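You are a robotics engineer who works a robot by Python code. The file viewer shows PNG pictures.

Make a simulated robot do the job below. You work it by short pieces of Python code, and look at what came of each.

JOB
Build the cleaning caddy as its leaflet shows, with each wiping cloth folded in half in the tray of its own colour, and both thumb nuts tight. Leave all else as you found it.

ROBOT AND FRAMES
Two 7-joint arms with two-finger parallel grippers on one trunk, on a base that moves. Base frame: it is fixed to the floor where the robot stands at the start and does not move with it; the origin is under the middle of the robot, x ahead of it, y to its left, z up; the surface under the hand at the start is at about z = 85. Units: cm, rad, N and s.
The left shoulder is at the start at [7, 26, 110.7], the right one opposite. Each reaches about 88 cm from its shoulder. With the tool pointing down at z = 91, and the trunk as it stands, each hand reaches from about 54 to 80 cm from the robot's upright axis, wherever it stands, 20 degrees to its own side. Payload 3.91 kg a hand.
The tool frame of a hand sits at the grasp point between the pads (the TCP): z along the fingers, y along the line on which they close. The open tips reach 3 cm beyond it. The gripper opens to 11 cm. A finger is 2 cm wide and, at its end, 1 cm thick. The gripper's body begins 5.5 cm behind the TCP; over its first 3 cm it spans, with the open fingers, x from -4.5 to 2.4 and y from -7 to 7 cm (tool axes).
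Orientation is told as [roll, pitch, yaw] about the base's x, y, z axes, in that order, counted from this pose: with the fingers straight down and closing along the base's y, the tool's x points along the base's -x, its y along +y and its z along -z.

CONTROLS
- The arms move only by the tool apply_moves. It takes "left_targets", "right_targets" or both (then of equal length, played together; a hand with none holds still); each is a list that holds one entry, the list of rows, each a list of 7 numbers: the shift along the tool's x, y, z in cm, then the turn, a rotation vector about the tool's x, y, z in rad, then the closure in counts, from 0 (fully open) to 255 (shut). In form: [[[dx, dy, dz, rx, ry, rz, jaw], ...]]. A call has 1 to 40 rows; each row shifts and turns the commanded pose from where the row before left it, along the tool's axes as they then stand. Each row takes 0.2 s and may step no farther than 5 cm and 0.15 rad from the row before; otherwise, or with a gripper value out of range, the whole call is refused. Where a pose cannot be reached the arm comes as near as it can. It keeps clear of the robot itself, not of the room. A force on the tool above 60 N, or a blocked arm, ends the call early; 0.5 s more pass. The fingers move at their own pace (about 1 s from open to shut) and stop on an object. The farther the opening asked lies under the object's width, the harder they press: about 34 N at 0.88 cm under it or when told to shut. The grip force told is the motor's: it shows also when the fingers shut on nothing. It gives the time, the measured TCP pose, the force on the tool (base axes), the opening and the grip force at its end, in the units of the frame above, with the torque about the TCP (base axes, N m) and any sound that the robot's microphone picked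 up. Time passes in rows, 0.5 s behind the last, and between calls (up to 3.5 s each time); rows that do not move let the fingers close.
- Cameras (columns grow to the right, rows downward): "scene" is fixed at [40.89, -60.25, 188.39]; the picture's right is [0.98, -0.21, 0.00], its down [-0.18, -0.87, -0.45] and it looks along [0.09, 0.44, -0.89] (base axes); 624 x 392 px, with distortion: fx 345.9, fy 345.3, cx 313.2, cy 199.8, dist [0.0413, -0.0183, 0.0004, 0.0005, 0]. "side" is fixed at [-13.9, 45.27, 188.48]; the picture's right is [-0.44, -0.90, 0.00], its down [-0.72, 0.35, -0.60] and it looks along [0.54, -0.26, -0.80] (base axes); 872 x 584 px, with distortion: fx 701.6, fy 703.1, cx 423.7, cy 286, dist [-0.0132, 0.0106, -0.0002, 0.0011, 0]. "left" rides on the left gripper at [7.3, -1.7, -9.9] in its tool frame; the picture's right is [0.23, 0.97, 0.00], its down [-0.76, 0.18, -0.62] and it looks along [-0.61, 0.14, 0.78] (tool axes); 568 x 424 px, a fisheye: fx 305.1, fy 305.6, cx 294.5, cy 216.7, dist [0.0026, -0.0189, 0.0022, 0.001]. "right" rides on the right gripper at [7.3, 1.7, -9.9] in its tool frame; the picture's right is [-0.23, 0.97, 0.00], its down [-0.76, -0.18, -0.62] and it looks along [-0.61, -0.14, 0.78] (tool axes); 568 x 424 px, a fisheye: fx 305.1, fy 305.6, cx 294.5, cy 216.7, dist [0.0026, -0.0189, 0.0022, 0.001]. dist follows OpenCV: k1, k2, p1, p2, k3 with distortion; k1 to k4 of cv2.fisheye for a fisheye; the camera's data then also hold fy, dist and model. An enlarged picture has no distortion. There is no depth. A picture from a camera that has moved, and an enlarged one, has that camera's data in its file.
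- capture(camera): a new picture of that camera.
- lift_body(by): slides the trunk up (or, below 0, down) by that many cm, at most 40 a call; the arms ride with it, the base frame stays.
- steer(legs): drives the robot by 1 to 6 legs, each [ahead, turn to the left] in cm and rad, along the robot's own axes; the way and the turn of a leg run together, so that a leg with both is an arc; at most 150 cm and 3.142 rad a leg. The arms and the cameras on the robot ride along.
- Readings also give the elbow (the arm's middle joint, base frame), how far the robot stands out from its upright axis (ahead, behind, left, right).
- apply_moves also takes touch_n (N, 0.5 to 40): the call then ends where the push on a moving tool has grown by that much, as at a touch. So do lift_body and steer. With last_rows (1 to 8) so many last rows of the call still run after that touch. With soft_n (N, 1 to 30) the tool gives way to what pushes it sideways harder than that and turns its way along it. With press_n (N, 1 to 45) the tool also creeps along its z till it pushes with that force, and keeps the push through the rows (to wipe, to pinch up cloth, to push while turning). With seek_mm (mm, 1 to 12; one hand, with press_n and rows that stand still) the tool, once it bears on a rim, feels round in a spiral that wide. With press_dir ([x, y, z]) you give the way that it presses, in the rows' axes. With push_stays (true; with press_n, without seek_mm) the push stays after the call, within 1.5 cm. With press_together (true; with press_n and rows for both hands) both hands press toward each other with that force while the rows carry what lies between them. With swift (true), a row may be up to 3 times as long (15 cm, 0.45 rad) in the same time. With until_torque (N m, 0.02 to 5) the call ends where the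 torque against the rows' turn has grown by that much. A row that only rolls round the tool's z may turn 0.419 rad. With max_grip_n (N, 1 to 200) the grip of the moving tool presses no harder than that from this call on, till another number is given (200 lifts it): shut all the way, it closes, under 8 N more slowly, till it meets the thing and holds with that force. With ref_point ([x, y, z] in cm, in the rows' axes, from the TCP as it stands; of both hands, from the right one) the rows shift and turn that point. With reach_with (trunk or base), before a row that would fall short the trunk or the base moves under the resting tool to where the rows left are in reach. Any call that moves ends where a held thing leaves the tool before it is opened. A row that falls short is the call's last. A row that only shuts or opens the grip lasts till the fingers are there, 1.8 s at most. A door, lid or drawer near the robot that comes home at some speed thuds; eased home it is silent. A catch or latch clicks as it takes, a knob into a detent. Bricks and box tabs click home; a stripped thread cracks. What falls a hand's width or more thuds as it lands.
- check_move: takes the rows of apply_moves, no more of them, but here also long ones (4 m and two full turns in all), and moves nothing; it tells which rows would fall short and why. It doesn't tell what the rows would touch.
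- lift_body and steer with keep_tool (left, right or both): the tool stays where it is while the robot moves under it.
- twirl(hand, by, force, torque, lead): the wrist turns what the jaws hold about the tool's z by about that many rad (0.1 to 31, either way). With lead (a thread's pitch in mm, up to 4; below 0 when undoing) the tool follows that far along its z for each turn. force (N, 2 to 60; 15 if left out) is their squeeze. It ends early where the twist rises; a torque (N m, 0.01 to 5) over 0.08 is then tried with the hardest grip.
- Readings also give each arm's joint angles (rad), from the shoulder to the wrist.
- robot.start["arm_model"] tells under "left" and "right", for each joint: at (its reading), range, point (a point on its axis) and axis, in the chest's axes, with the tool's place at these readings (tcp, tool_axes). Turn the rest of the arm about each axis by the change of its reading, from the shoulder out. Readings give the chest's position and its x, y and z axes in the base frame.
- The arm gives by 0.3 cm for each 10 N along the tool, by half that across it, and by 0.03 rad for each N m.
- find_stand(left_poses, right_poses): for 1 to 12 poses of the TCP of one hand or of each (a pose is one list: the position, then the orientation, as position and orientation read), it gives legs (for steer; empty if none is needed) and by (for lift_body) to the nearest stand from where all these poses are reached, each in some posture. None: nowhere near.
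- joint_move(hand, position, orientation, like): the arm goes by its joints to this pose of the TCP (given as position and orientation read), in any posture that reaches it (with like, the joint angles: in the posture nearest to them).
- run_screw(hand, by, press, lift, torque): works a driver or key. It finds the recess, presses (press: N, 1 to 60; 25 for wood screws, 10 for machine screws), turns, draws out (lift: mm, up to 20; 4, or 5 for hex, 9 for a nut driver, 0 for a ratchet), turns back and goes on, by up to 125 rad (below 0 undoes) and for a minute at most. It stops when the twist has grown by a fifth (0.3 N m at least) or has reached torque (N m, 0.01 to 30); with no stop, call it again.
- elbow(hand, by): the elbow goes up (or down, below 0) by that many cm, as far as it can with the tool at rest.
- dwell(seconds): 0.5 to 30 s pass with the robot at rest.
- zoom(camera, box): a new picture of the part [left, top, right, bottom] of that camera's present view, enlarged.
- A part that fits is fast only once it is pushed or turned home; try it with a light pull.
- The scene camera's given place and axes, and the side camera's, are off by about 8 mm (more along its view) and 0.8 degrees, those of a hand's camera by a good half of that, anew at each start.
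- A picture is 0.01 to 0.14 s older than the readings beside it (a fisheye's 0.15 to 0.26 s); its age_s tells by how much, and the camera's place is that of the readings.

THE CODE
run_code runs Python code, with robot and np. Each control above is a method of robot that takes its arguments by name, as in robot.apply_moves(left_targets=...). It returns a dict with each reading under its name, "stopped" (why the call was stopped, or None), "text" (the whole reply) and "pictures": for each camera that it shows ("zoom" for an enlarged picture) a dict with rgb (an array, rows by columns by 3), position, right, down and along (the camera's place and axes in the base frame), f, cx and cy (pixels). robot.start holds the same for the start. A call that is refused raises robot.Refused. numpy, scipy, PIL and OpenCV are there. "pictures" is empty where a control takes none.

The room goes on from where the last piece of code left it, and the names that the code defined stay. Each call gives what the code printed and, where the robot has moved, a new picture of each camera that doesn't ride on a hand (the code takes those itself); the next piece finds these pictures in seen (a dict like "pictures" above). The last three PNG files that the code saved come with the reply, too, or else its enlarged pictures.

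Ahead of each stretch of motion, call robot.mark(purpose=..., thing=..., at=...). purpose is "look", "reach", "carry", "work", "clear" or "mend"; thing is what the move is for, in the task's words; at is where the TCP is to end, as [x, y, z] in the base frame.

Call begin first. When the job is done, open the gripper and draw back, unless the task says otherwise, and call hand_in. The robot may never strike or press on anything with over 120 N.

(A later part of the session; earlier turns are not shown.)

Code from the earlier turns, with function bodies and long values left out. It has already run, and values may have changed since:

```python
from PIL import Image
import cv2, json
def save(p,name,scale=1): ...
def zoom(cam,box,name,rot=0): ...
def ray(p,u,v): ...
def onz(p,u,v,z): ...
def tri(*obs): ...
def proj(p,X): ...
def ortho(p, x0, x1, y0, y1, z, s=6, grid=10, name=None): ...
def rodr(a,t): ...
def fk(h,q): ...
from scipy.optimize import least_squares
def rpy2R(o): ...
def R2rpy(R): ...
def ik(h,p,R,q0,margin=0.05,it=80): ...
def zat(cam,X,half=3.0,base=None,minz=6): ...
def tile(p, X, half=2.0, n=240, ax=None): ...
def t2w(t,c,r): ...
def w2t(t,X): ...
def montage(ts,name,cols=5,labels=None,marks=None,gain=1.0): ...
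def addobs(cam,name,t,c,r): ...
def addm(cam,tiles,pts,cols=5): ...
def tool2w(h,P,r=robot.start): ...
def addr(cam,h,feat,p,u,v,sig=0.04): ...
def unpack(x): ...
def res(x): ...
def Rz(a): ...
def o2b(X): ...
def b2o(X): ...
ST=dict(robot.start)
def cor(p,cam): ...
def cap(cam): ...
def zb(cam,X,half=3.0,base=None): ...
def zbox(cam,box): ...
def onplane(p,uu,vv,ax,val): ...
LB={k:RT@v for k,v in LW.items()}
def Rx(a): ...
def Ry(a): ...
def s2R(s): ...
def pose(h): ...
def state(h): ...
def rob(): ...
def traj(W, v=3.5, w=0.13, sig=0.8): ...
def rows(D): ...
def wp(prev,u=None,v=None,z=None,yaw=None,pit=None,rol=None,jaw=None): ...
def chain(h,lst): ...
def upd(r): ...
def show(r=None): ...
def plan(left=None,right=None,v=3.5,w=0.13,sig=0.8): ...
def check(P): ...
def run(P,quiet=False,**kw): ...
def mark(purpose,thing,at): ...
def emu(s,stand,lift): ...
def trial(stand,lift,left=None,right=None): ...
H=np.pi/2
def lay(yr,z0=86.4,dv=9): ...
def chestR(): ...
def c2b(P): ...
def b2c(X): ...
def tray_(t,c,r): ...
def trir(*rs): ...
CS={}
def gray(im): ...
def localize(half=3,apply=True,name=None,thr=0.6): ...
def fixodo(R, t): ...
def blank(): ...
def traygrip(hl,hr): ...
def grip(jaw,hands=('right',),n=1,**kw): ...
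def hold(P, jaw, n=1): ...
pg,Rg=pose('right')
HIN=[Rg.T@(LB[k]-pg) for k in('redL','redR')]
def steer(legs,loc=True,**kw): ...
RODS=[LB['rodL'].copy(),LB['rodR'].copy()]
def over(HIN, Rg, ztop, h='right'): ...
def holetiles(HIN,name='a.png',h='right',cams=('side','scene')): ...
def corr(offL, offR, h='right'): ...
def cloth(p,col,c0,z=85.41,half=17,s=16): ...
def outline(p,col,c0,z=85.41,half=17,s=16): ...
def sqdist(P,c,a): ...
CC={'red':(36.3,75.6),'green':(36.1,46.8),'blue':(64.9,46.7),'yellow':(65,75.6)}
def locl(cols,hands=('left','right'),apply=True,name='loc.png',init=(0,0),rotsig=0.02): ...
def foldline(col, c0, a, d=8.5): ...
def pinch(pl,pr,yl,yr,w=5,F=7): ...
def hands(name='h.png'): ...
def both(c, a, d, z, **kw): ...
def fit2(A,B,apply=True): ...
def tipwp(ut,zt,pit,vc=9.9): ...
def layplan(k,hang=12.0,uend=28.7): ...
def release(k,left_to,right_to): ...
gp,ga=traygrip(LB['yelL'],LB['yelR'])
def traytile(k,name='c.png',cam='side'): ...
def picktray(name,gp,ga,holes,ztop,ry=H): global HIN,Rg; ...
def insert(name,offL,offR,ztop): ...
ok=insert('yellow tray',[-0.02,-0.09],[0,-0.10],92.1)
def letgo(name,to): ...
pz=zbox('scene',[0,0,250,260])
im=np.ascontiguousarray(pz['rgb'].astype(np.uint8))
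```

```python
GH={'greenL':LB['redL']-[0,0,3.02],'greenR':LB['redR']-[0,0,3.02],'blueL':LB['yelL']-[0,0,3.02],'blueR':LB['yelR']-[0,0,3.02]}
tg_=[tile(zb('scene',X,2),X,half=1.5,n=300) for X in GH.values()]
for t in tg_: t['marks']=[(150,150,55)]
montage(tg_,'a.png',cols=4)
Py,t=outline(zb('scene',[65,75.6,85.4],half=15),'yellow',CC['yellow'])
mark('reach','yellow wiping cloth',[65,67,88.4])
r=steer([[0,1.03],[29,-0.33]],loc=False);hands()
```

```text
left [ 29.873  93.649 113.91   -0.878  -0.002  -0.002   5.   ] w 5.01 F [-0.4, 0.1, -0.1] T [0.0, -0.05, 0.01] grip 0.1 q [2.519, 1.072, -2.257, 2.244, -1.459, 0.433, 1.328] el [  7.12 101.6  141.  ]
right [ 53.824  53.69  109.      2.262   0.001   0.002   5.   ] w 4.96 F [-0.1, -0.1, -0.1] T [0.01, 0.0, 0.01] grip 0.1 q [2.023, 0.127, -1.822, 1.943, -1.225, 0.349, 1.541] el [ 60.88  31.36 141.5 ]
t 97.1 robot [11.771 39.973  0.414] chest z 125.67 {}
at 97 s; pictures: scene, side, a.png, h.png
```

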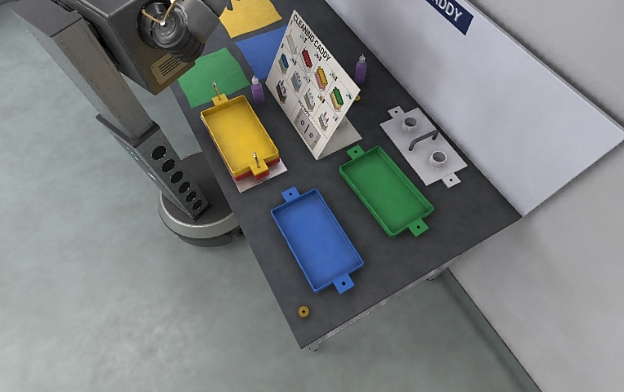

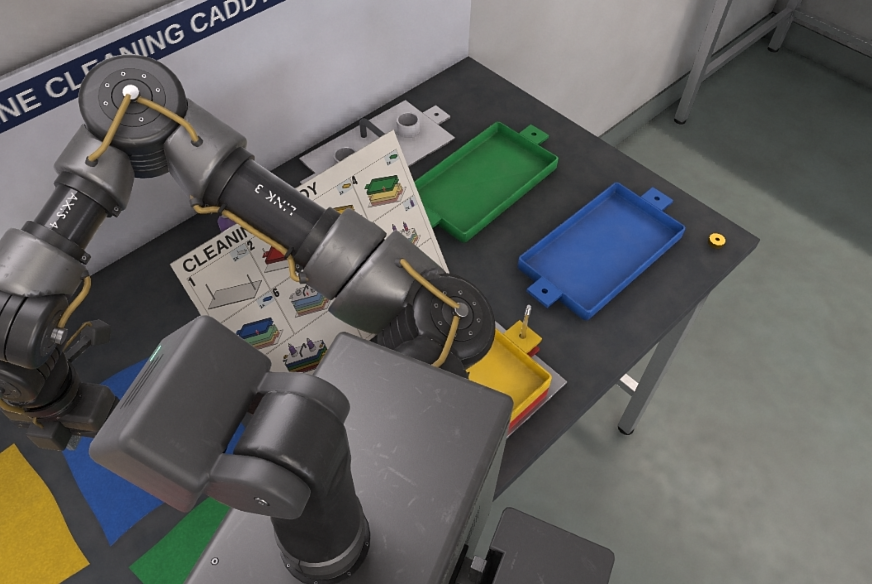

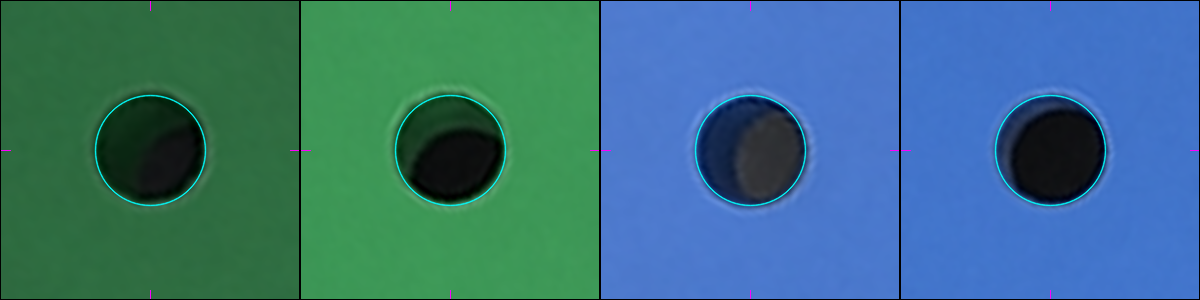

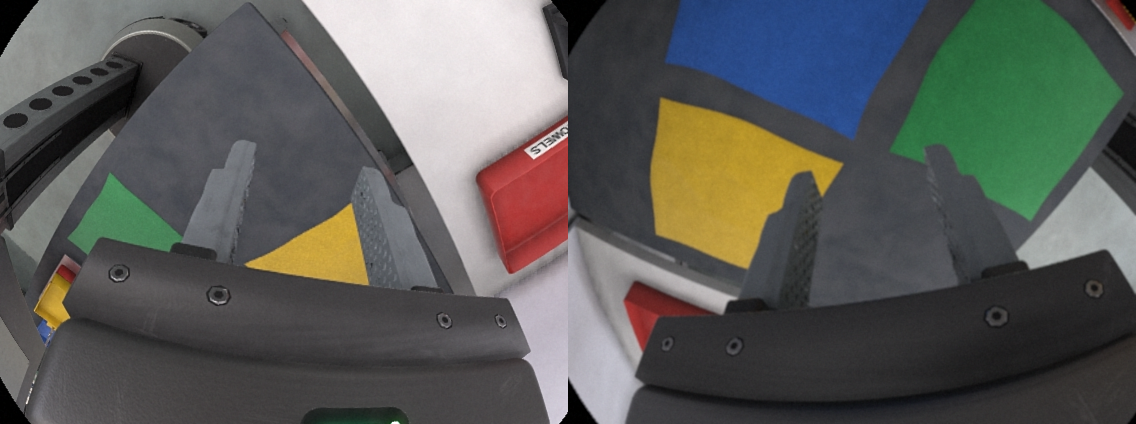

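```python
locl(['yellow','blue','green'],hands=('right',),name='a.png')
(pl,pr),fa=foldline('yellow',np.array(CC['yellow']),-H+0.005);print(pl,pr,fa,rob())
P=plan(left=[dict(u=pl[0]-4,v=pl[1]+1,z=100,yaw=fa,pit=0,rol=0,jaw=5),dict(u=pl[0],v=pl[1],z=93)],right=[dict(u=pr[0]-1,v=pr[1]-1,z=100,yaw=np.pi+fa,pit=0,rol=0,jaw=5),dict(u=pr[0],v=pr[1],z=93)],v=[4,2.5])
r=check(P)
if 'every row' in r['text']:
    mark('reach','yellow wiping cloth',[*pr,88.4]);run(P);locl(['yellow'],apply=False)
```

```text
shift [ 0.12 -0.97] at [53.57 61.61] turn -0.0094 inliers 1178 of 1910 med 0.091
[65.66 84.02] [65.05 67.02] -1.606308567562504 [11.69 39.39  0.41]
15 rows: every row is in reach
left [65.766 84.06  92.96  -1.606 -0.     0.002  5.   ] w 5.01 F [-0.1, 0.1, -0.2] T [-0.01, -0.01, 0.0] grip 0.0 q [1.635, 0.099, -2.211, 0.82, -1.121, 0.466, 0.37] el [ 42.26  82.36 126.5 ]
right [65.155 67.061 92.98   1.536  0.002 -0.002  5.   ] w 4.96 F [0.0, -0.2, 0.2] T [0.02, -0.01, 0.02] grip 0.0 q [1.614, -0.339, -2.171, 0.733, -1.164, 0.475, 1.597] el [ 54.51  45.97 125.7 ]
t 100.4 robot [11.694 39.393  0.405] chest z 125.95 {"left joints allow a turn about the tool's z of": [3.665, -2.967], "right joints allow a turn about the tool's z of": [1.745, -5.061]}
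shift [-0.15 -0.16] at [64.76 76.1 ] turn 0.0072 inliers 584 of 1905 med 4.379
at 100 s; pictures: scene, side, a.png, loc.png
```

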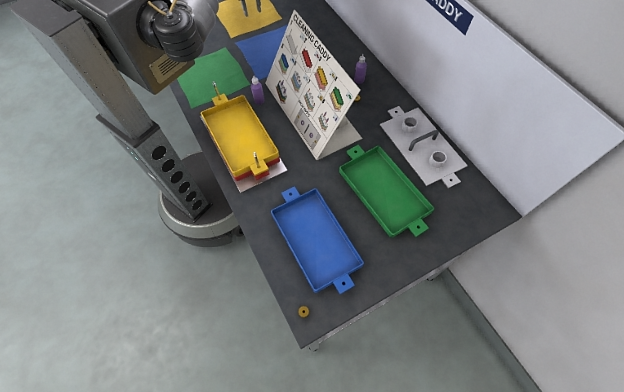

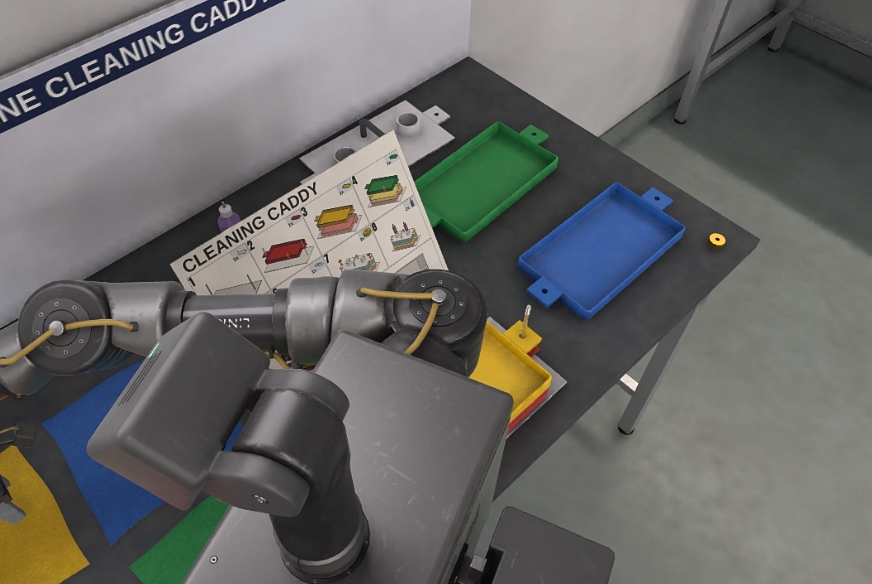

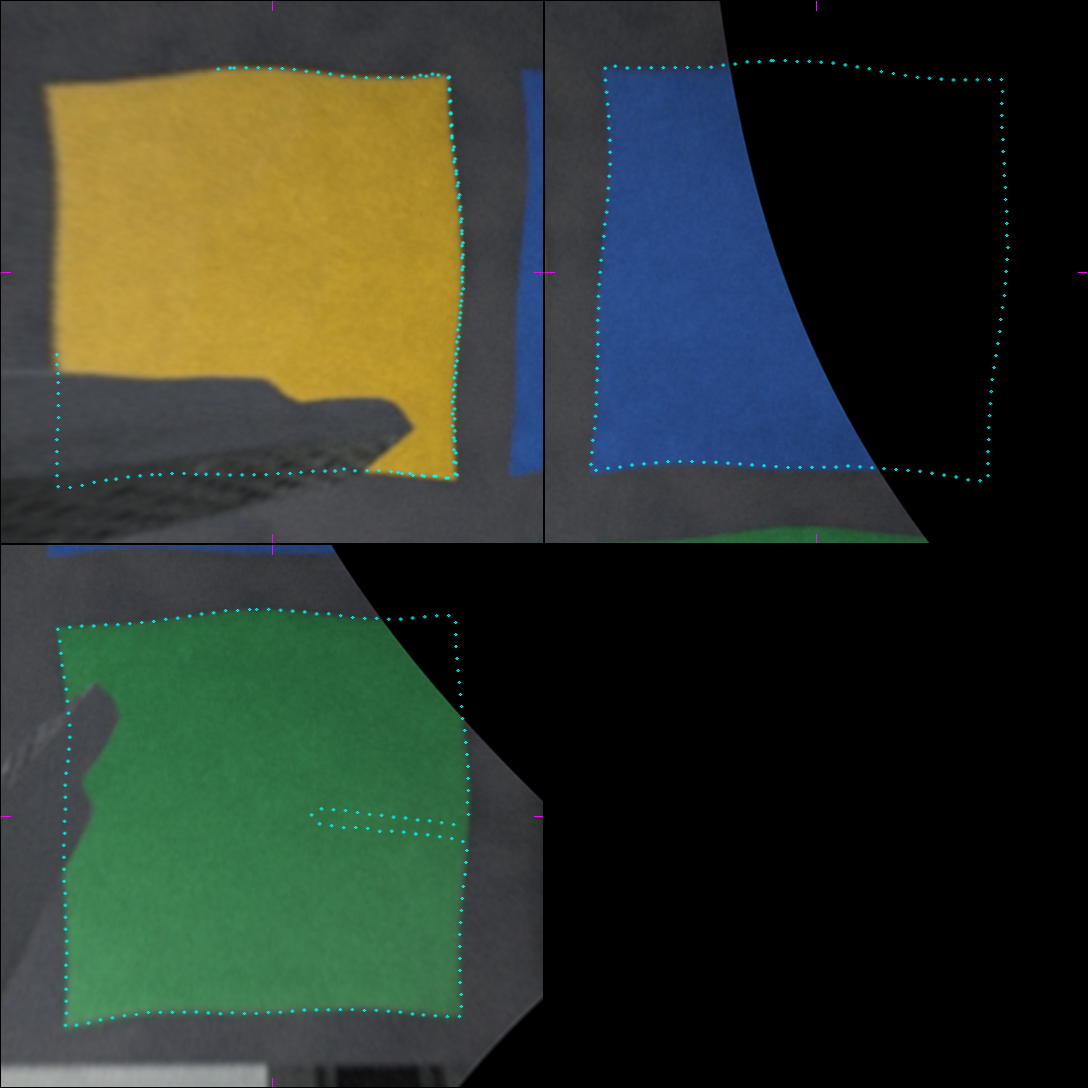

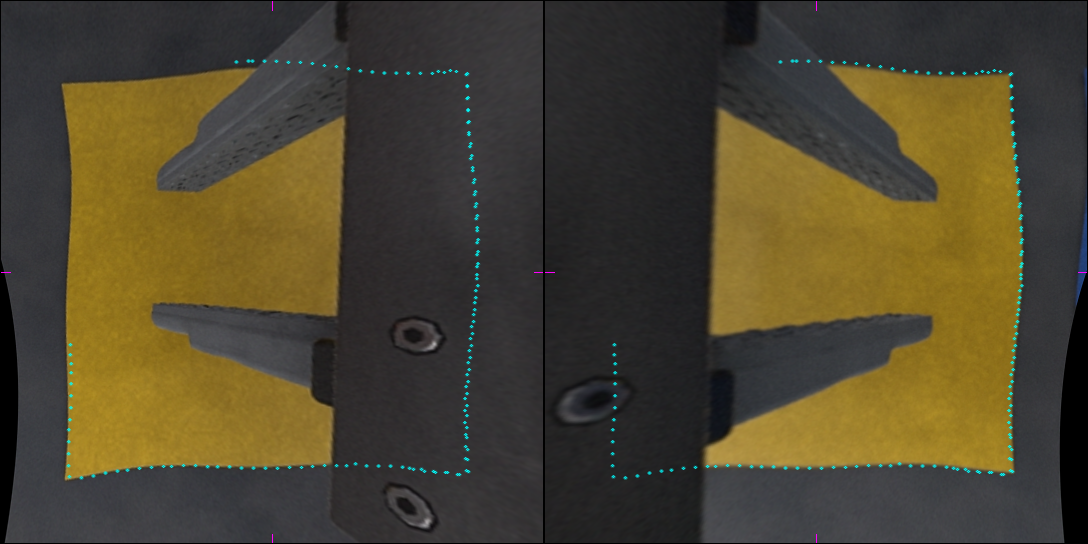

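```python
pl=np.array([64.9,84.2]);pr=np.array([65.15,67.2]);fa=np.arctan2(*(pr-pl)[::-1]);print(fa)
r=pinch(pl,pr,fa,np.pi+fa);hands()
```

```text
-1.5560915044170451
left [64.834 84.201 88.72  -1.554  0.002 -0.     5.   ] w 5.01 F [0.1, -0.3, 0.0] T [0.06, 0.01, 0.0] grip 0.0 q [1.559, 0.11, -2.194, 0.806, -1.086, 0.407, 0.415] el [ 42.06  82.74 123.7 ]
right [65.071 67.193 88.78   1.586  0.002 -0.     5.   ] w 4.96 F [-0.1, 0.1, 0.0] T [-0.02, -0.02, 0.02] grip 0.1 q [1.527, -0.372, -2.241, 0.646, -1.103, 0.48, 1.536] el [ 53.55  46.59 122.5 ]
t 101.7 robot [11.694 39.393  0.405] chest z 125.95 {"left joints allow a turn about the tool's z of": [3.665, -3.142], "right joints allow a turn about the tool's z of": [1.745, -4.887]}
left [65.013 84.102 88.16  -1.554 -0.005 -0.003  0.   ] w 0.2 F [3.6, 0.6, 6.0] T [0.04, -0.1, -0.01] grip 32.3 q [1.541, 0.105, -2.194, 0.782, -1.073, 0.408, 0.407] el [ 42.1   82.52 123.1 ]
right [65.224 67.144 88.23   1.583 -0.009  0.003  0.   ] w 0.62 F [1.0, -0.6, 8.7] T [-0.05, 0.02, 0.03] grip 5.2 q [1.508, -0.382, -2.253, 0.613, -1.1, 0.478, 1.525] el [ 53.2   46.81 121.9 ]
t 111.7 robot [11.694 39.393  0.405] chest z 125.95 {'left_mean force': [1.41, 0.52, 6.48], 'right_mean force': [0.7, -0.01, 6.54], "left joints allow a turn about the tool's z of": [3.665, -3.142], "right joints allow a turn about the tool's z of": [1.571, -4.887]}
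at 112 s; pictures: scene, side, h.png
```

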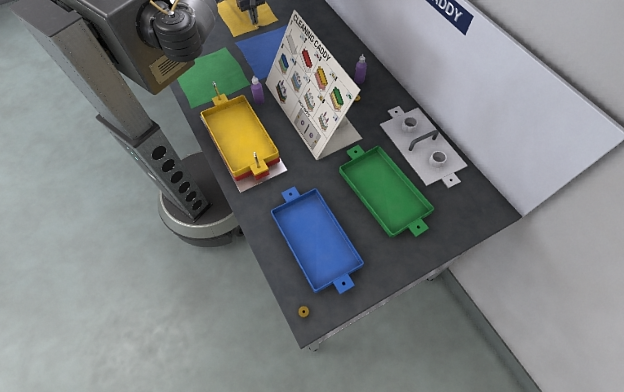

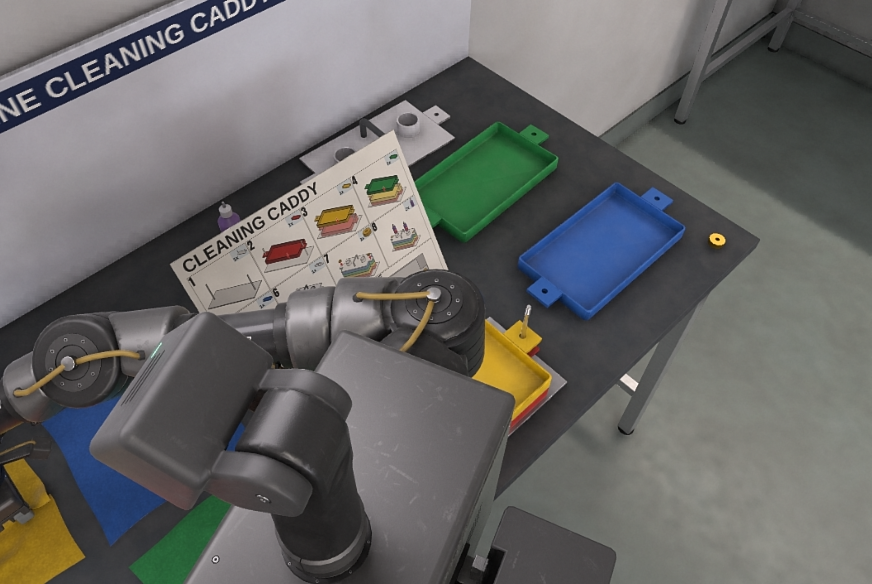

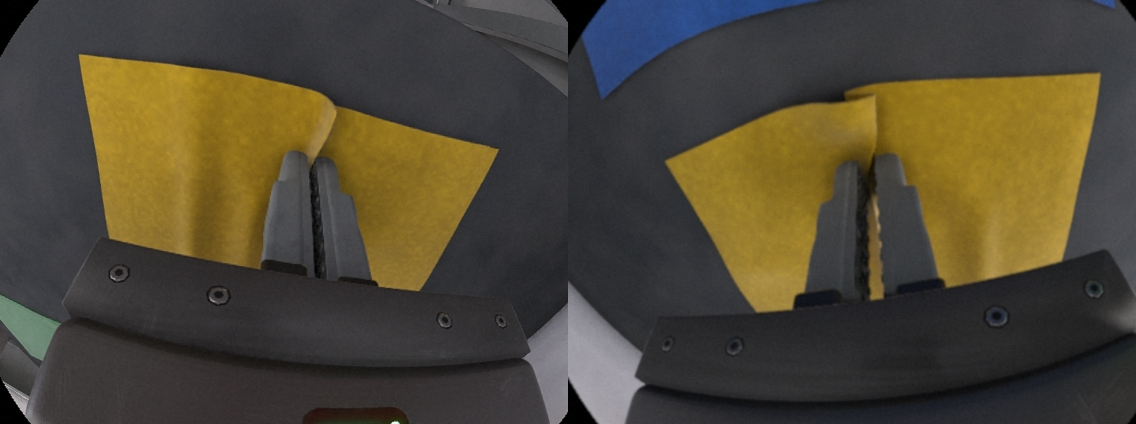

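```python
tl=[tile(cap(h),[65,75.6,85.41],half=17,n=544) for h in('left','right')]
for t in tl: t['marks']=[w2t(t,np.r_[p,85.41]) for p in(pl,pr)]
montage(tl,'a.png',cols=2)
a=zbox('left',[230,70,390,230]);b=zbox('right',[220,70,380,230])
Image.fromarray(np.hstack([a['rgb'],b['rgb']])).save('h.png')
zoom('scene',[200,0,300,55],'b.png');
```

```text
at 112 s; pictures: a.png, h.png, b.png
```

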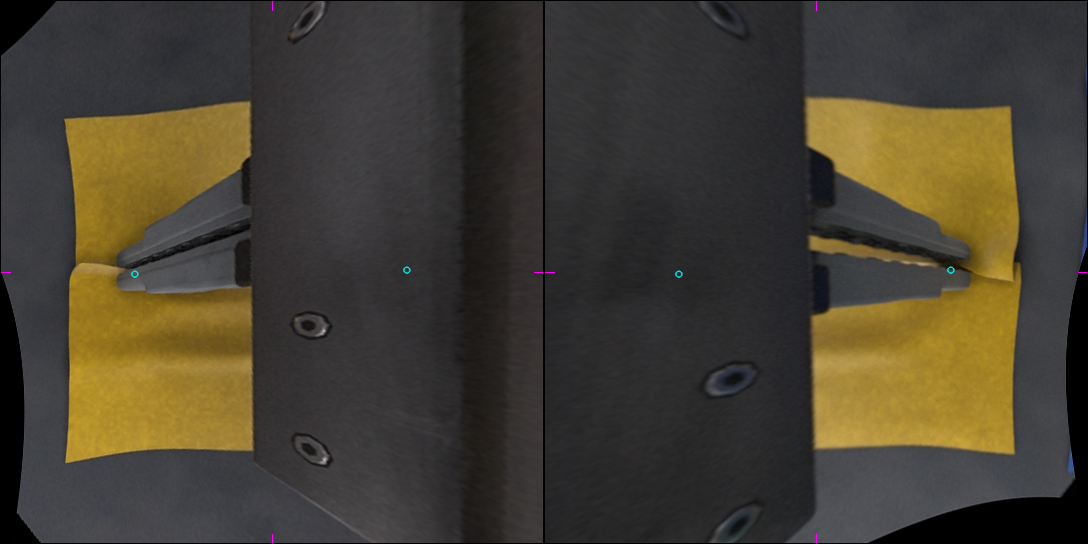

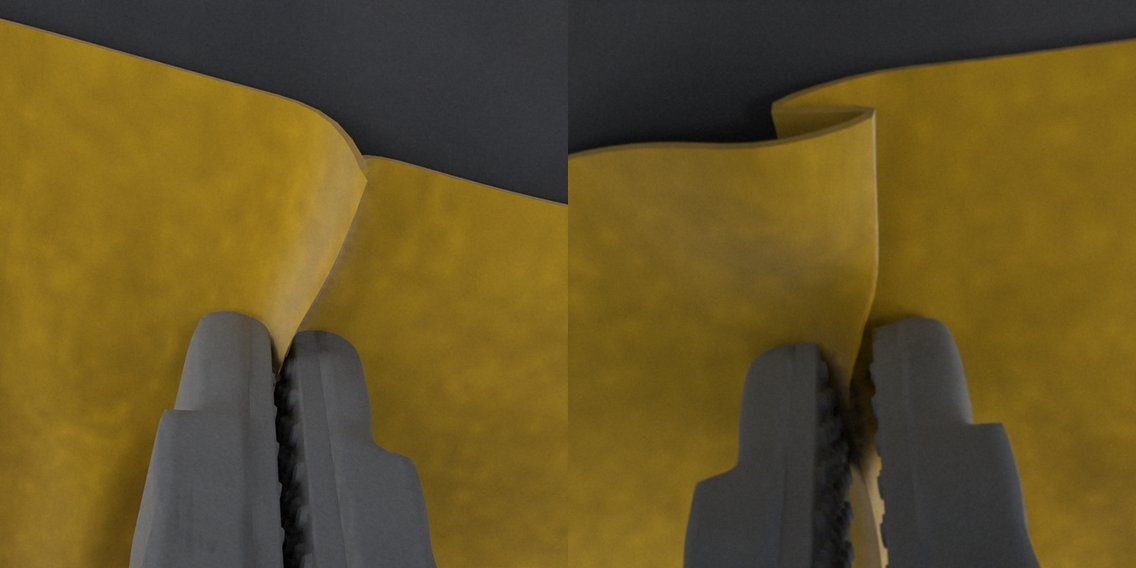

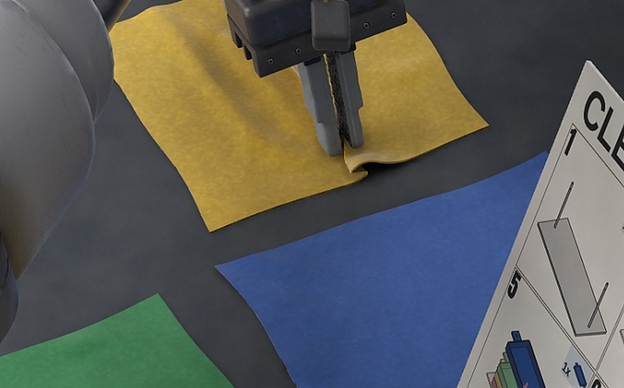

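```python
sl,sr=state('left'),state('right');DH=np.linalg.norm(sl[:2]-sr[:2])/2;print(DH)
def carrypose(final_heading,z=120,dist=54,side=0):
    rb=rob();c=rb[:2]+Rz(rb[2])[:2,:2]@np.array([dist,side]);return both(c,-H-final_heading+rb[2],DH,z,pit=0,rol=0)
a,b=carrypose(0.12)
P=plan(left=[dict(z=92),dict(z=104),a],right=[dict(z=92),dict(z=104),b],v=[1.2,2.2,2.8]);P={h:np.vstack([D[:1],D]) for h,D in P.items()};r=check(P);print(a,b)
if 'every row' in r['text']:
    mark('work','yellow wiping cloth',P['right'][-1]);run(P)
hands()
```

```text
8.479659486087877
21 rows: every row is in reach
{'u': np.float64(58.94101522656255), 'v': np.float64(68.80806698484798), 'z': 120, 'yaw': np.float64(-1.2857836030726397), 'pit': 0, 'rol': 0} {'u': np.float64(63.70946120532462), 'v': np.float64(52.53291958313059), 'z': 120, 'yaw': np.float64(1.8558090505171534), 'pit': 0, 'rol': 0}
left [ 58.975  68.816 119.56   -1.288   0.004   0.002   0.   ] w 0.2 F [0.1, 0.1, -0.3] T [-0.04, -0.01, -0.03] grip 33.0 q [2.248, 0.08, -2.073, 1.454, -1.229, 0.721, 1.203] el [ 35.78  78.56 148.3 ]
right [ 63.851  52.481 119.62    1.858   0.012  -0.003   0.   ] w 0.2 F [0.0, 0.2, -0.3] T [-0.01, 0.03, -0.02] grip 33.8 q [2.257, 0.122, -2.03, 1.546, -1.23, 0.7, 1.499] el [ 56.81  28.63 148.7 ]
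t 116.3 robot [11.694 39.393  0.405] chest z 125.72 {"left joints allow a turn about the tool's z of": [4.538, -1.745], "right joints allow a turn about the tool's z of": [1.571, -4.712]}
at 116 s; pictures: scene, side, h.png
```

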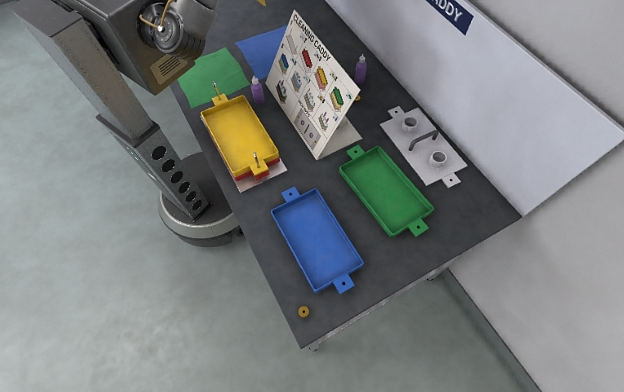

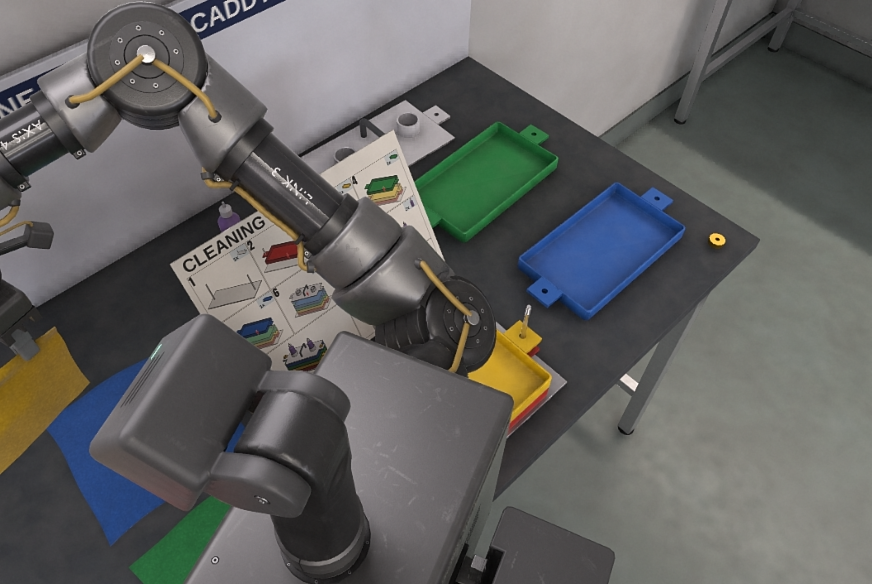

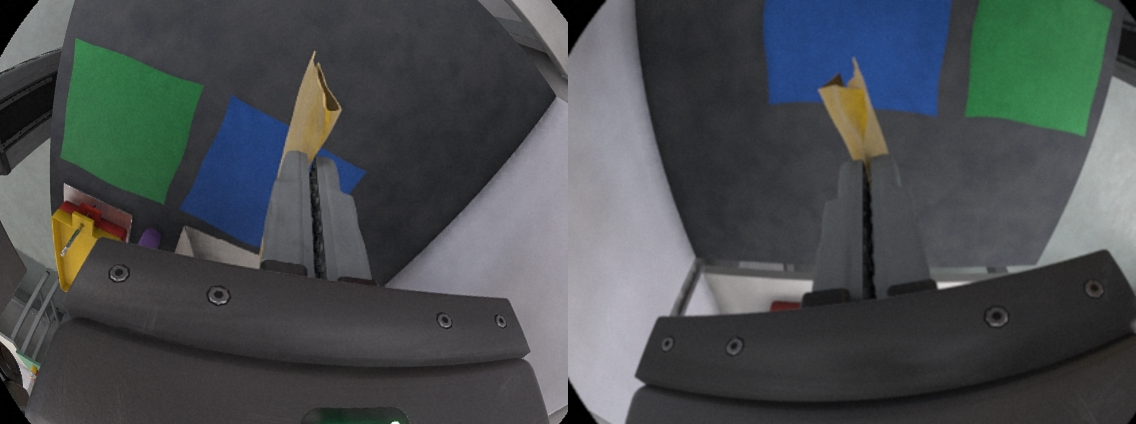

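```python
def sim(legs,p=None):
    p=np.array(rob() if p is None else p,float)
    for d,t in legs:
        ch=d*np.sinc(t/2/np.pi);p=p+[ch*np.cos(p[2]+t/2),ch*np.sin(p[2]+t/2),t]
    return p
def legs3(goal,a,c,t0,b0):
    r0=rob();mk=lambda x:[[a,x[0]],[x[1],0],[c,goal[2]-r0[2]-x[0]]]
    s=least_squares(lambda x:(sim(mk(x))-goal)[:2],[t0,b0]);print(np.round(mk(s.x),3),s.fun);return mk(s.x)
lg=legs3(np.array([-12.5,4.5,0.12]),-12,-6,0.7,-25)
mark('carry','yellow wiping cloth',[27.5,1.4,93])
r=steer(lg,loc=False);localize(name='loc.png',apply=False)
def rodtiles(name='a.png',hands=(('left',1),('right',0))):
    tl=[tile(zb(h,RODS[i],4),RODS[i],half=3,n=300) for h,i in hands];montage(tl,name,cols=len(tl));return tl
tl=rodtiles();save(zbox('side',[310,190,540,420]),'b.png')
```

```text
[[-12.     0.72]
 [-25.88   0.  ]
 [ -6.    -1.01]] [ 0. -0.]
left [ 41.071  20.171 119.57   -1.562   0.009   0.002   0.   ] w 0.2 F [0.2, 0.0, -0.5] T [-0.01, 0.02, 0.02] grip 32.0 q [2.244, 0.077, -2.073, 1.445, -1.234, 0.728, 1.194] el [ 21.38  35.71 148.2 ]
right [ 41.381   3.192 119.63    1.586   0.007   0.002   0.   ] w 0.2 F [0.4, -0.2, -0.2] T [0.03, 0.05, 0.05] grip 34.4 q [2.255, 0.124, -2.026, 1.55, -1.23, 0.693, 1.503] el [ 28.16 -18.04 148.6 ]
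t 123.1 robot [-12.392   4.751   0.132] chest z 125.72 {}
['side0 0.75', 'side2 0.77', 'scene0 0.76', 'scene2 0.79']
n 4 shift [0.2  0.39] turn -0.0015 resid 0.09112098777685418
at 124 s; pictures: scene, side, loc.png, a.png, b.png
```

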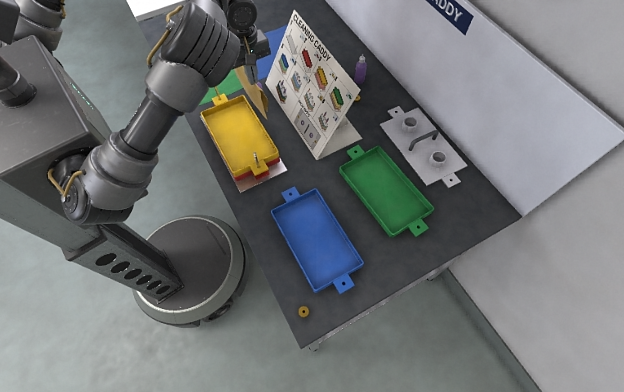

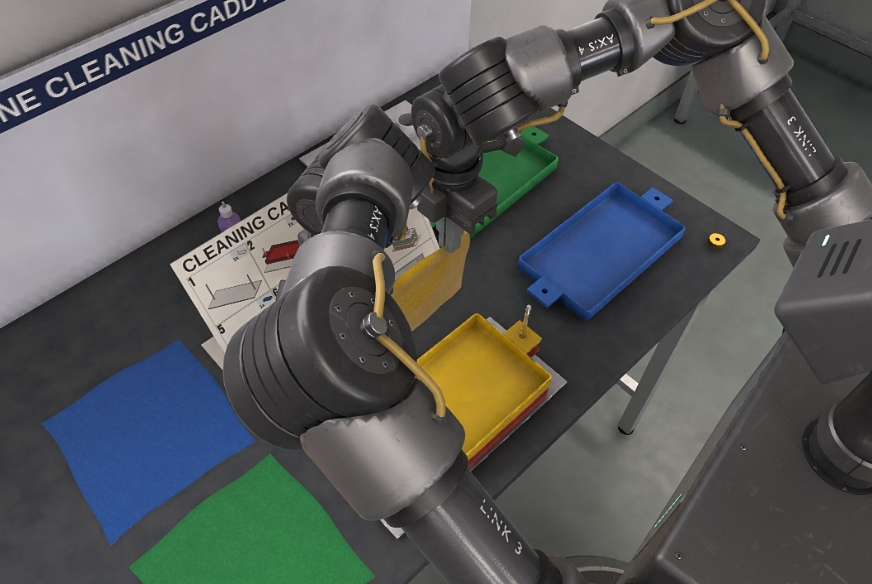

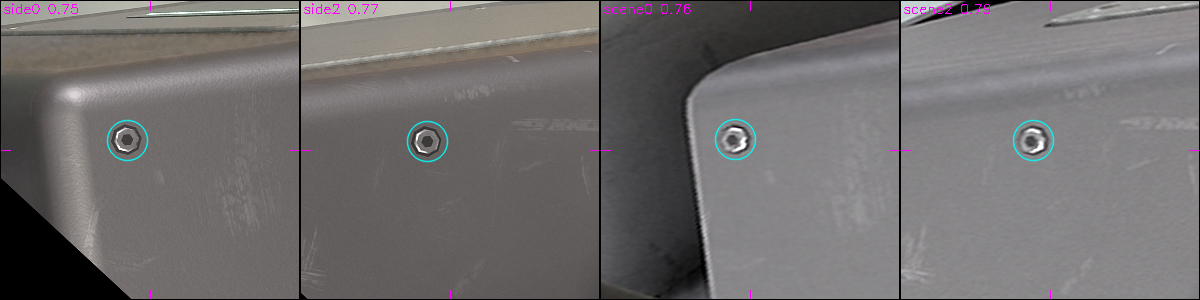

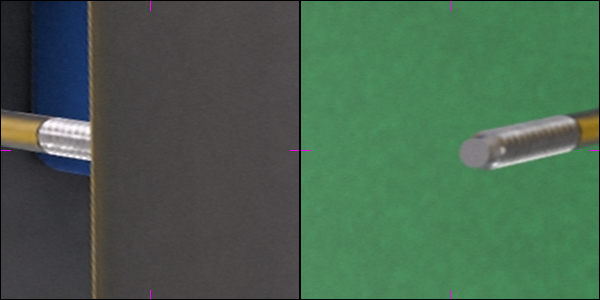

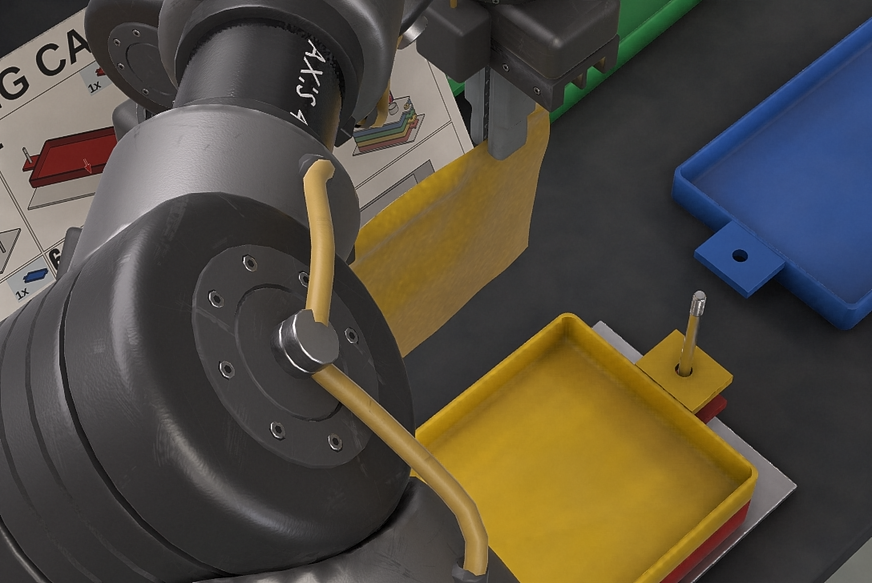

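```python
a0,a2=c2b(CS[0]),c2b(CS[2])
fit2([a0,a2,t2w(tl[1],175,152)],[a0+[0.2,0.39,0],a2+[0.2,0.39,0],RODS[0]])
P=layplan(1);r=check(P)
if 'every row' in r['text']:
    mark('work','yellow wiping cloth',P['right'][-1]);run(P)
hands()
```

```text
shift [0.15 0.43] turn 0.0037 resid [[-0.06 -0.01]
 [-0.02 -0.  ]
 [ 0.08  0.02]]
27 rows: every row is in reach
left [27.53  18.447 93.23  -1.57  -0.398 -0.002  0.   ] w 0.2 F [-0.2, 0.1, -0.5] T [-0.01, -0.03, -0.01] grip 31.8 q [1.798, -0.028, -2.196, 2.264, -1.129, -0.55, 2.093] el [ 28.56  33.41 132.39]
right [27.536  1.47  93.21   1.573 -0.4   -0.005  0.   ] w 0.2 F [0.2, 0.8, 0.0] T [-0.11, 0.07, -0.01] grip 34.3 q [1.81, -0.145, -2.215, 2.314, -1.237, -0.485, 2.552] el [ 33.29  -6.91 132.7 ]
t 129.8 robot [-12.189   5.095   0.136] chest z 125.68 {"left joints allow a turn about the tool's z of": [5.061, -0.873], "right joints allow a turn about the tool's z of": [0.349, -5.411]}
at 130 s; pictures: scene, side, h.png
```

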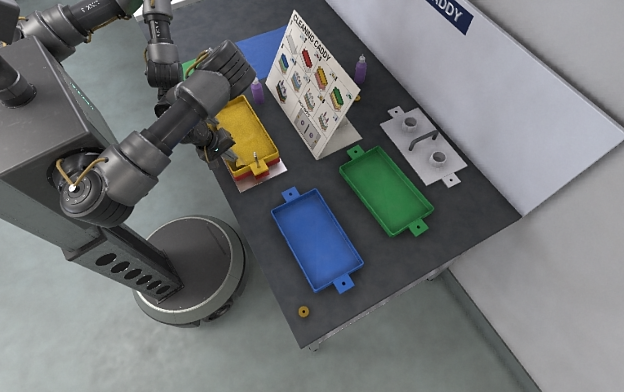

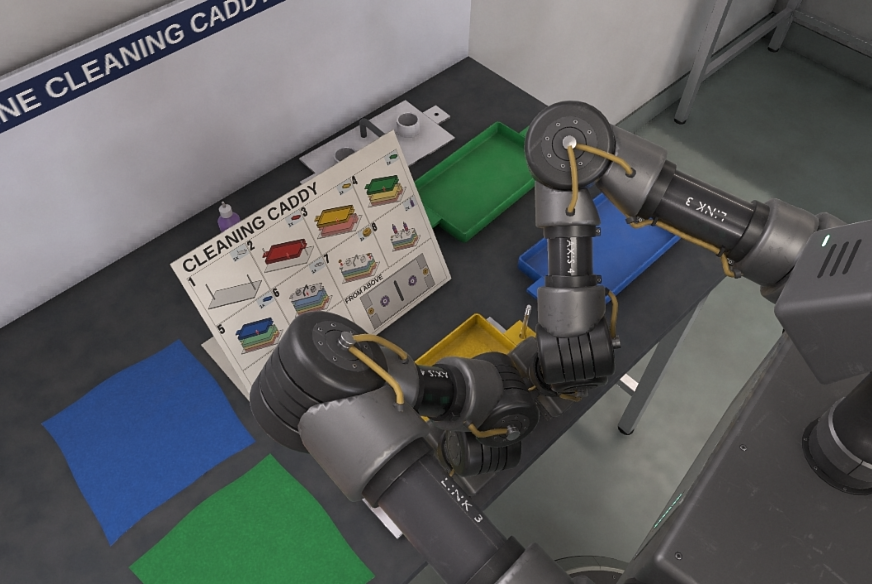

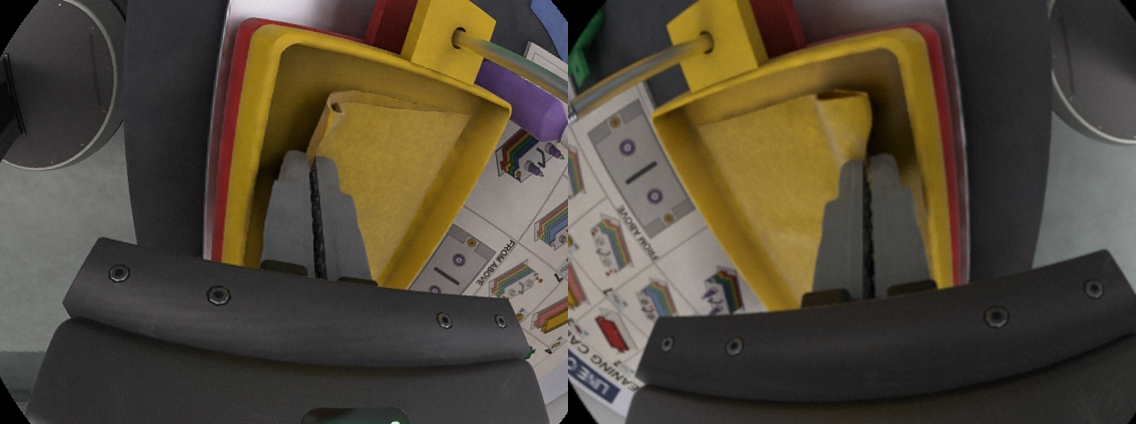

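```python
a=zbox('left',[260,60,490,220]);b=zbox('right',[110,60,340,220])
Image.fromarray(np.hstack([a['rgb'],b['rgb']])).save('h.png')
traytile(1,'c.png','scene');
```

```text
at 130 s; pictures: h.png, c.png
```

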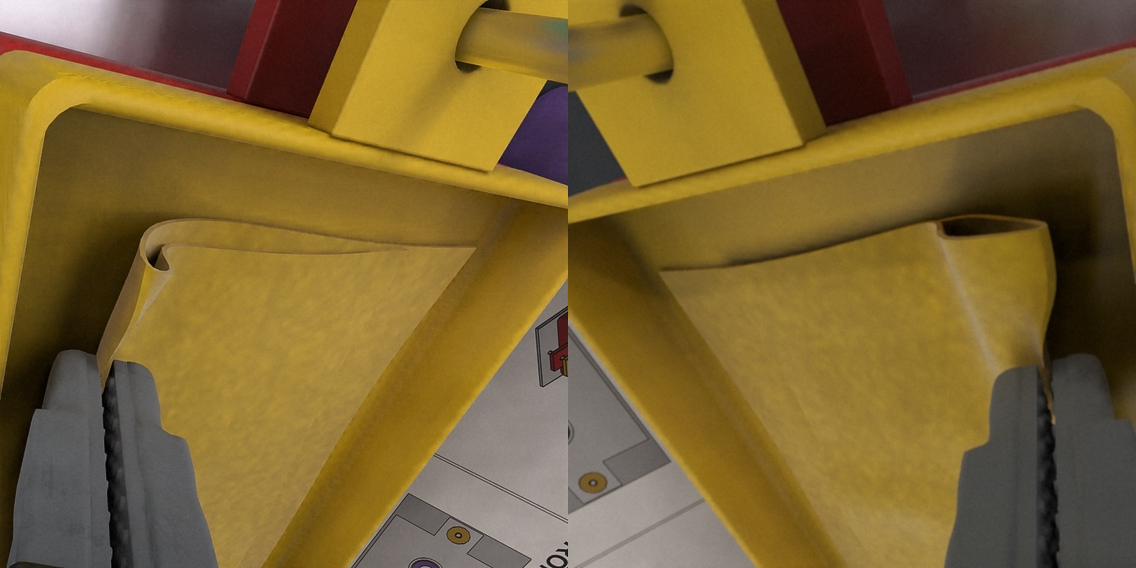

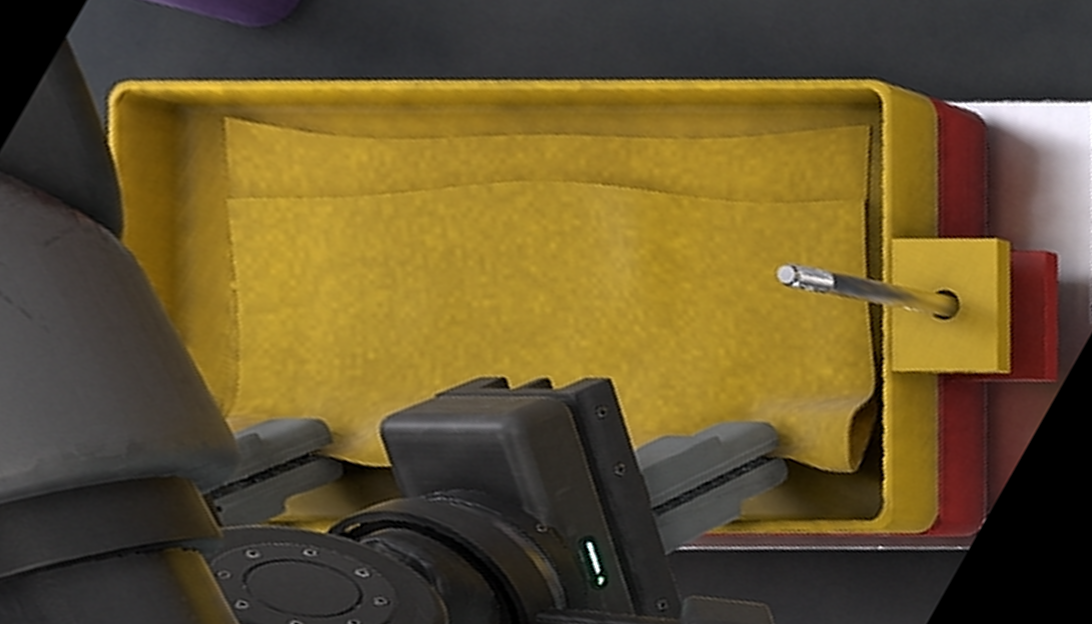

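```python
sl,sr=state('left'),state('right')
up=lambda s,d: dict(u=s[0]+d*np.sin(s[4]),z=s[2]+d*np.cos(s[4]))
DH=7.5;a,b=tipwp(36.3,92.0,0.15)
P=plan(left=[up(sl,3),a],right=[up(sr,3),b],v=[1.3,2]);out={}
for h,D in P.items():
    D[:,6]=np.interp(np.arange(len(D)),[0,4,len(D)-1],[1.6,1.6,0]);s=D[0].copy();out[h]=np.vstack([wp(s,jaw=0),s,D[1:]])
r=check(out)
if 'every row' in r['text']:
    mark('mend','yellow wiping cloth',out['right'][-1]);run(out)
hands();traytile(1,'c.png','scene');
```

```text
11 rows: every row is in reach
left [36.758 17.376 95.02  -1.572  0.147  0.     0.   ] w 0.0 F [0.0, 0.2, -0.1] T [-0.01, -0.01, 0.0] grip 26.4 q [1.792, 0.024, -2.133, 1.545, -1.049, 0.379, 1.377] el [ 28.41  35.24 132.4 ]
right [36.732  2.381 95.03   1.574  0.152  0.007  0.   ] w 0.0 F [-0.3, -0.4, 0.0] T [0.04, -0.05, 0.0] grip 26.4 q [1.794, 0.173, -2.108, 1.719, -1.026, 0.297, 1.663] el [ 35.61 -18.45 132.5 ]
t 133.3 robot [-12.189   5.095   0.136] chest z 125.71 {"left joints allow a turn about the tool's z of": [4.538, -1.745], "right joints allow a turn about the tool's z of": [1.396, -4.712]}
at 133 s; pictures: scene, side, h.png, c.png
```

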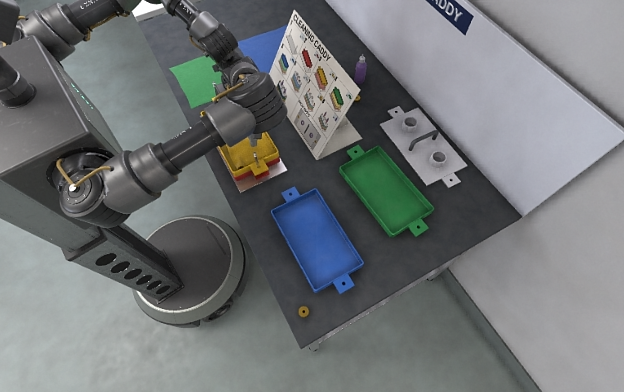

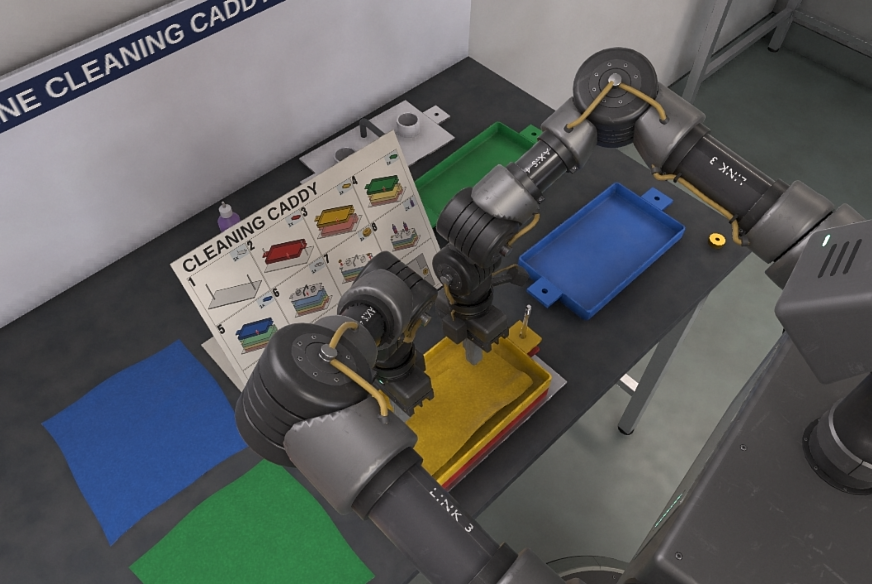

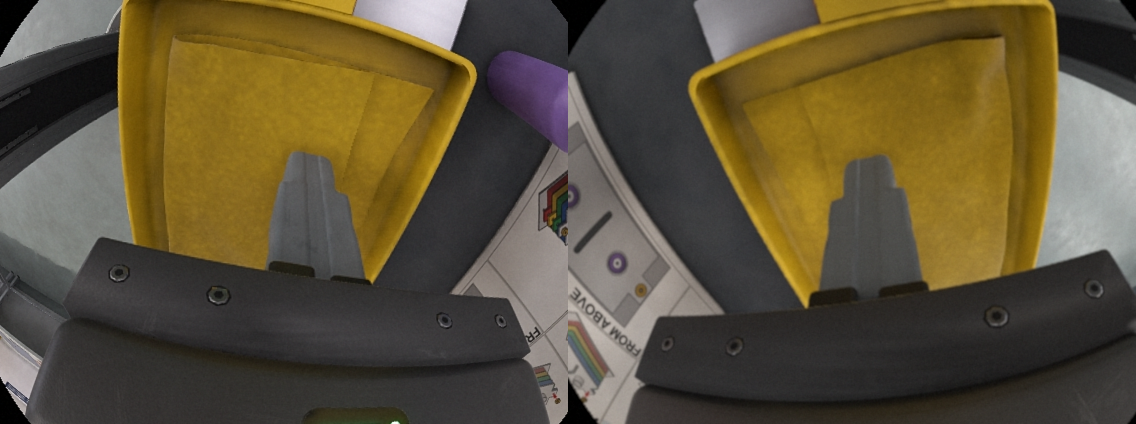

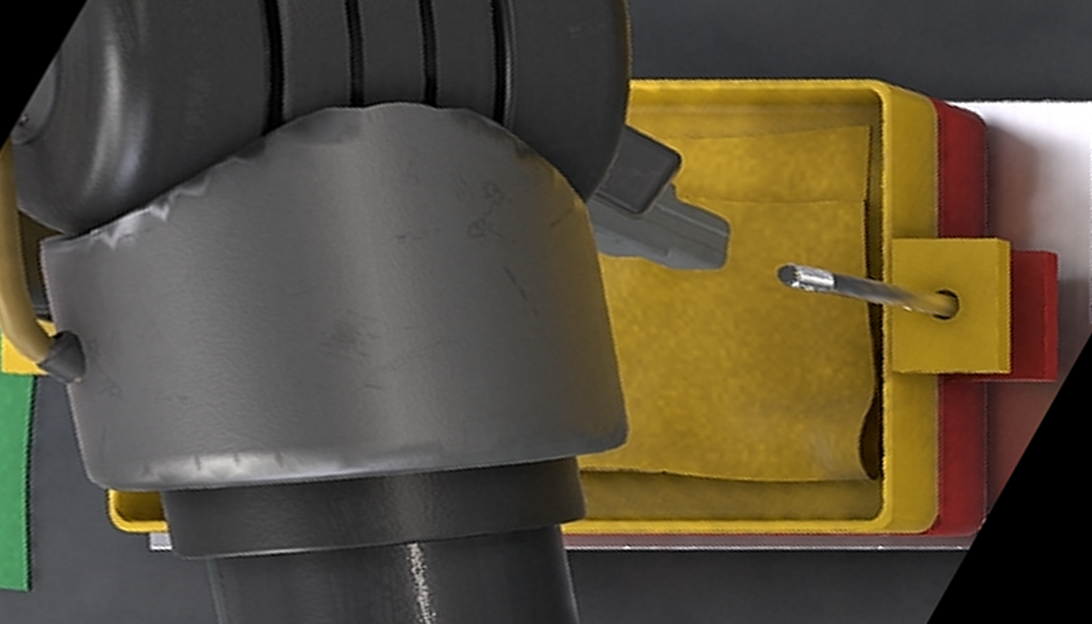

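```python
a,b=tipwp(36.3,90.3,0.15)
r=run(plan(left=[a],right=[b],v=1,sig=0.5))
def stroke(du,n,F=2,still=4):
    T={}
    for h in('left','right'):
        s=state(h);D=np.array([s]*(still+1)+[wp(s,u=s[0]+du*(i+1)/n) for i in range(n)]);T[h+'_targets']=[rows(D)]
    r=robot.apply_moves(**T,press_n=F);upd(r);show(r);return r
if not r['stopped']: r=stroke(1.2,4)
def edgetiles(k,name='a.png'):
    z=86.75+3*k;tl=[tile(zb(h,[37,v,z],7),[37,v,z],half=6,n=480) for h,v in(('left',19),('right',0.8))];montage(tl,name,cols=2)
edgetiles(1);traytile(1,'c.png','scene');
```

```text
left [36.735 17.435 93.2   -1.572  0.147  0.     0.   ] w 0.0 F [0.1, 0.1, 0.0] T [-0.01, 0.01, 0.0] grip 26.5 q [1.758, 0.019, -2.145, 1.527, -1.037, 0.353, 1.368] el [ 28.7   35.15 131.1 ]
right [36.745  2.356 93.2    1.572  0.148 -0.004  0.   ] w 0.0 F [0.0, -0.3, 0.2] T [0.04, 0.0, 0.01] grip 26.5 q [1.759, 0.157, -2.124, 1.696, -1.023, 0.271, 1.655] el [ 35.79 -17.88 131.2 ]
t 134.6 robot [-12.189   5.095   0.136] chest z 125.71 {"left joints allow a turn about the tool's z of": [4.538, -1.745], "right joints allow a turn about the tool's z of": [1.396, -4.712]}
left [37.836 17.401 92.71  -1.572  0.154  0.004  0.   ] w 0.0 F [-0.2, 0.1, 0.4] T [-0.01, 0.0, 0.0] grip 27.0 q [1.744, -0.003, -2.161, 1.456, -1.04, 0.384, 1.328] el [ 28.84  34.26 130.5 ]
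right [37.918  2.383 92.74   1.572  0.148 -0.004  0.   ] w 0.0 F [0.0, -0.1, 0.5] T [0.01, 0.02, 0.01] grip 26.7 q [1.747, 0.148, -2.135, 1.642, -1.023, 0.286, 1.614] el [ 35.78 -17.57 130.7 ]
t 136.8 robot [-12.189   5.095   0.136] chest z 125.71 {"left joints allow a turn about the tool's z of": [4.538, -1.745], "right joints allow a turn about the tool's z of": [1.396, -4.712]}
at 137 s; pictures: scene, side, a.png, c.png
```

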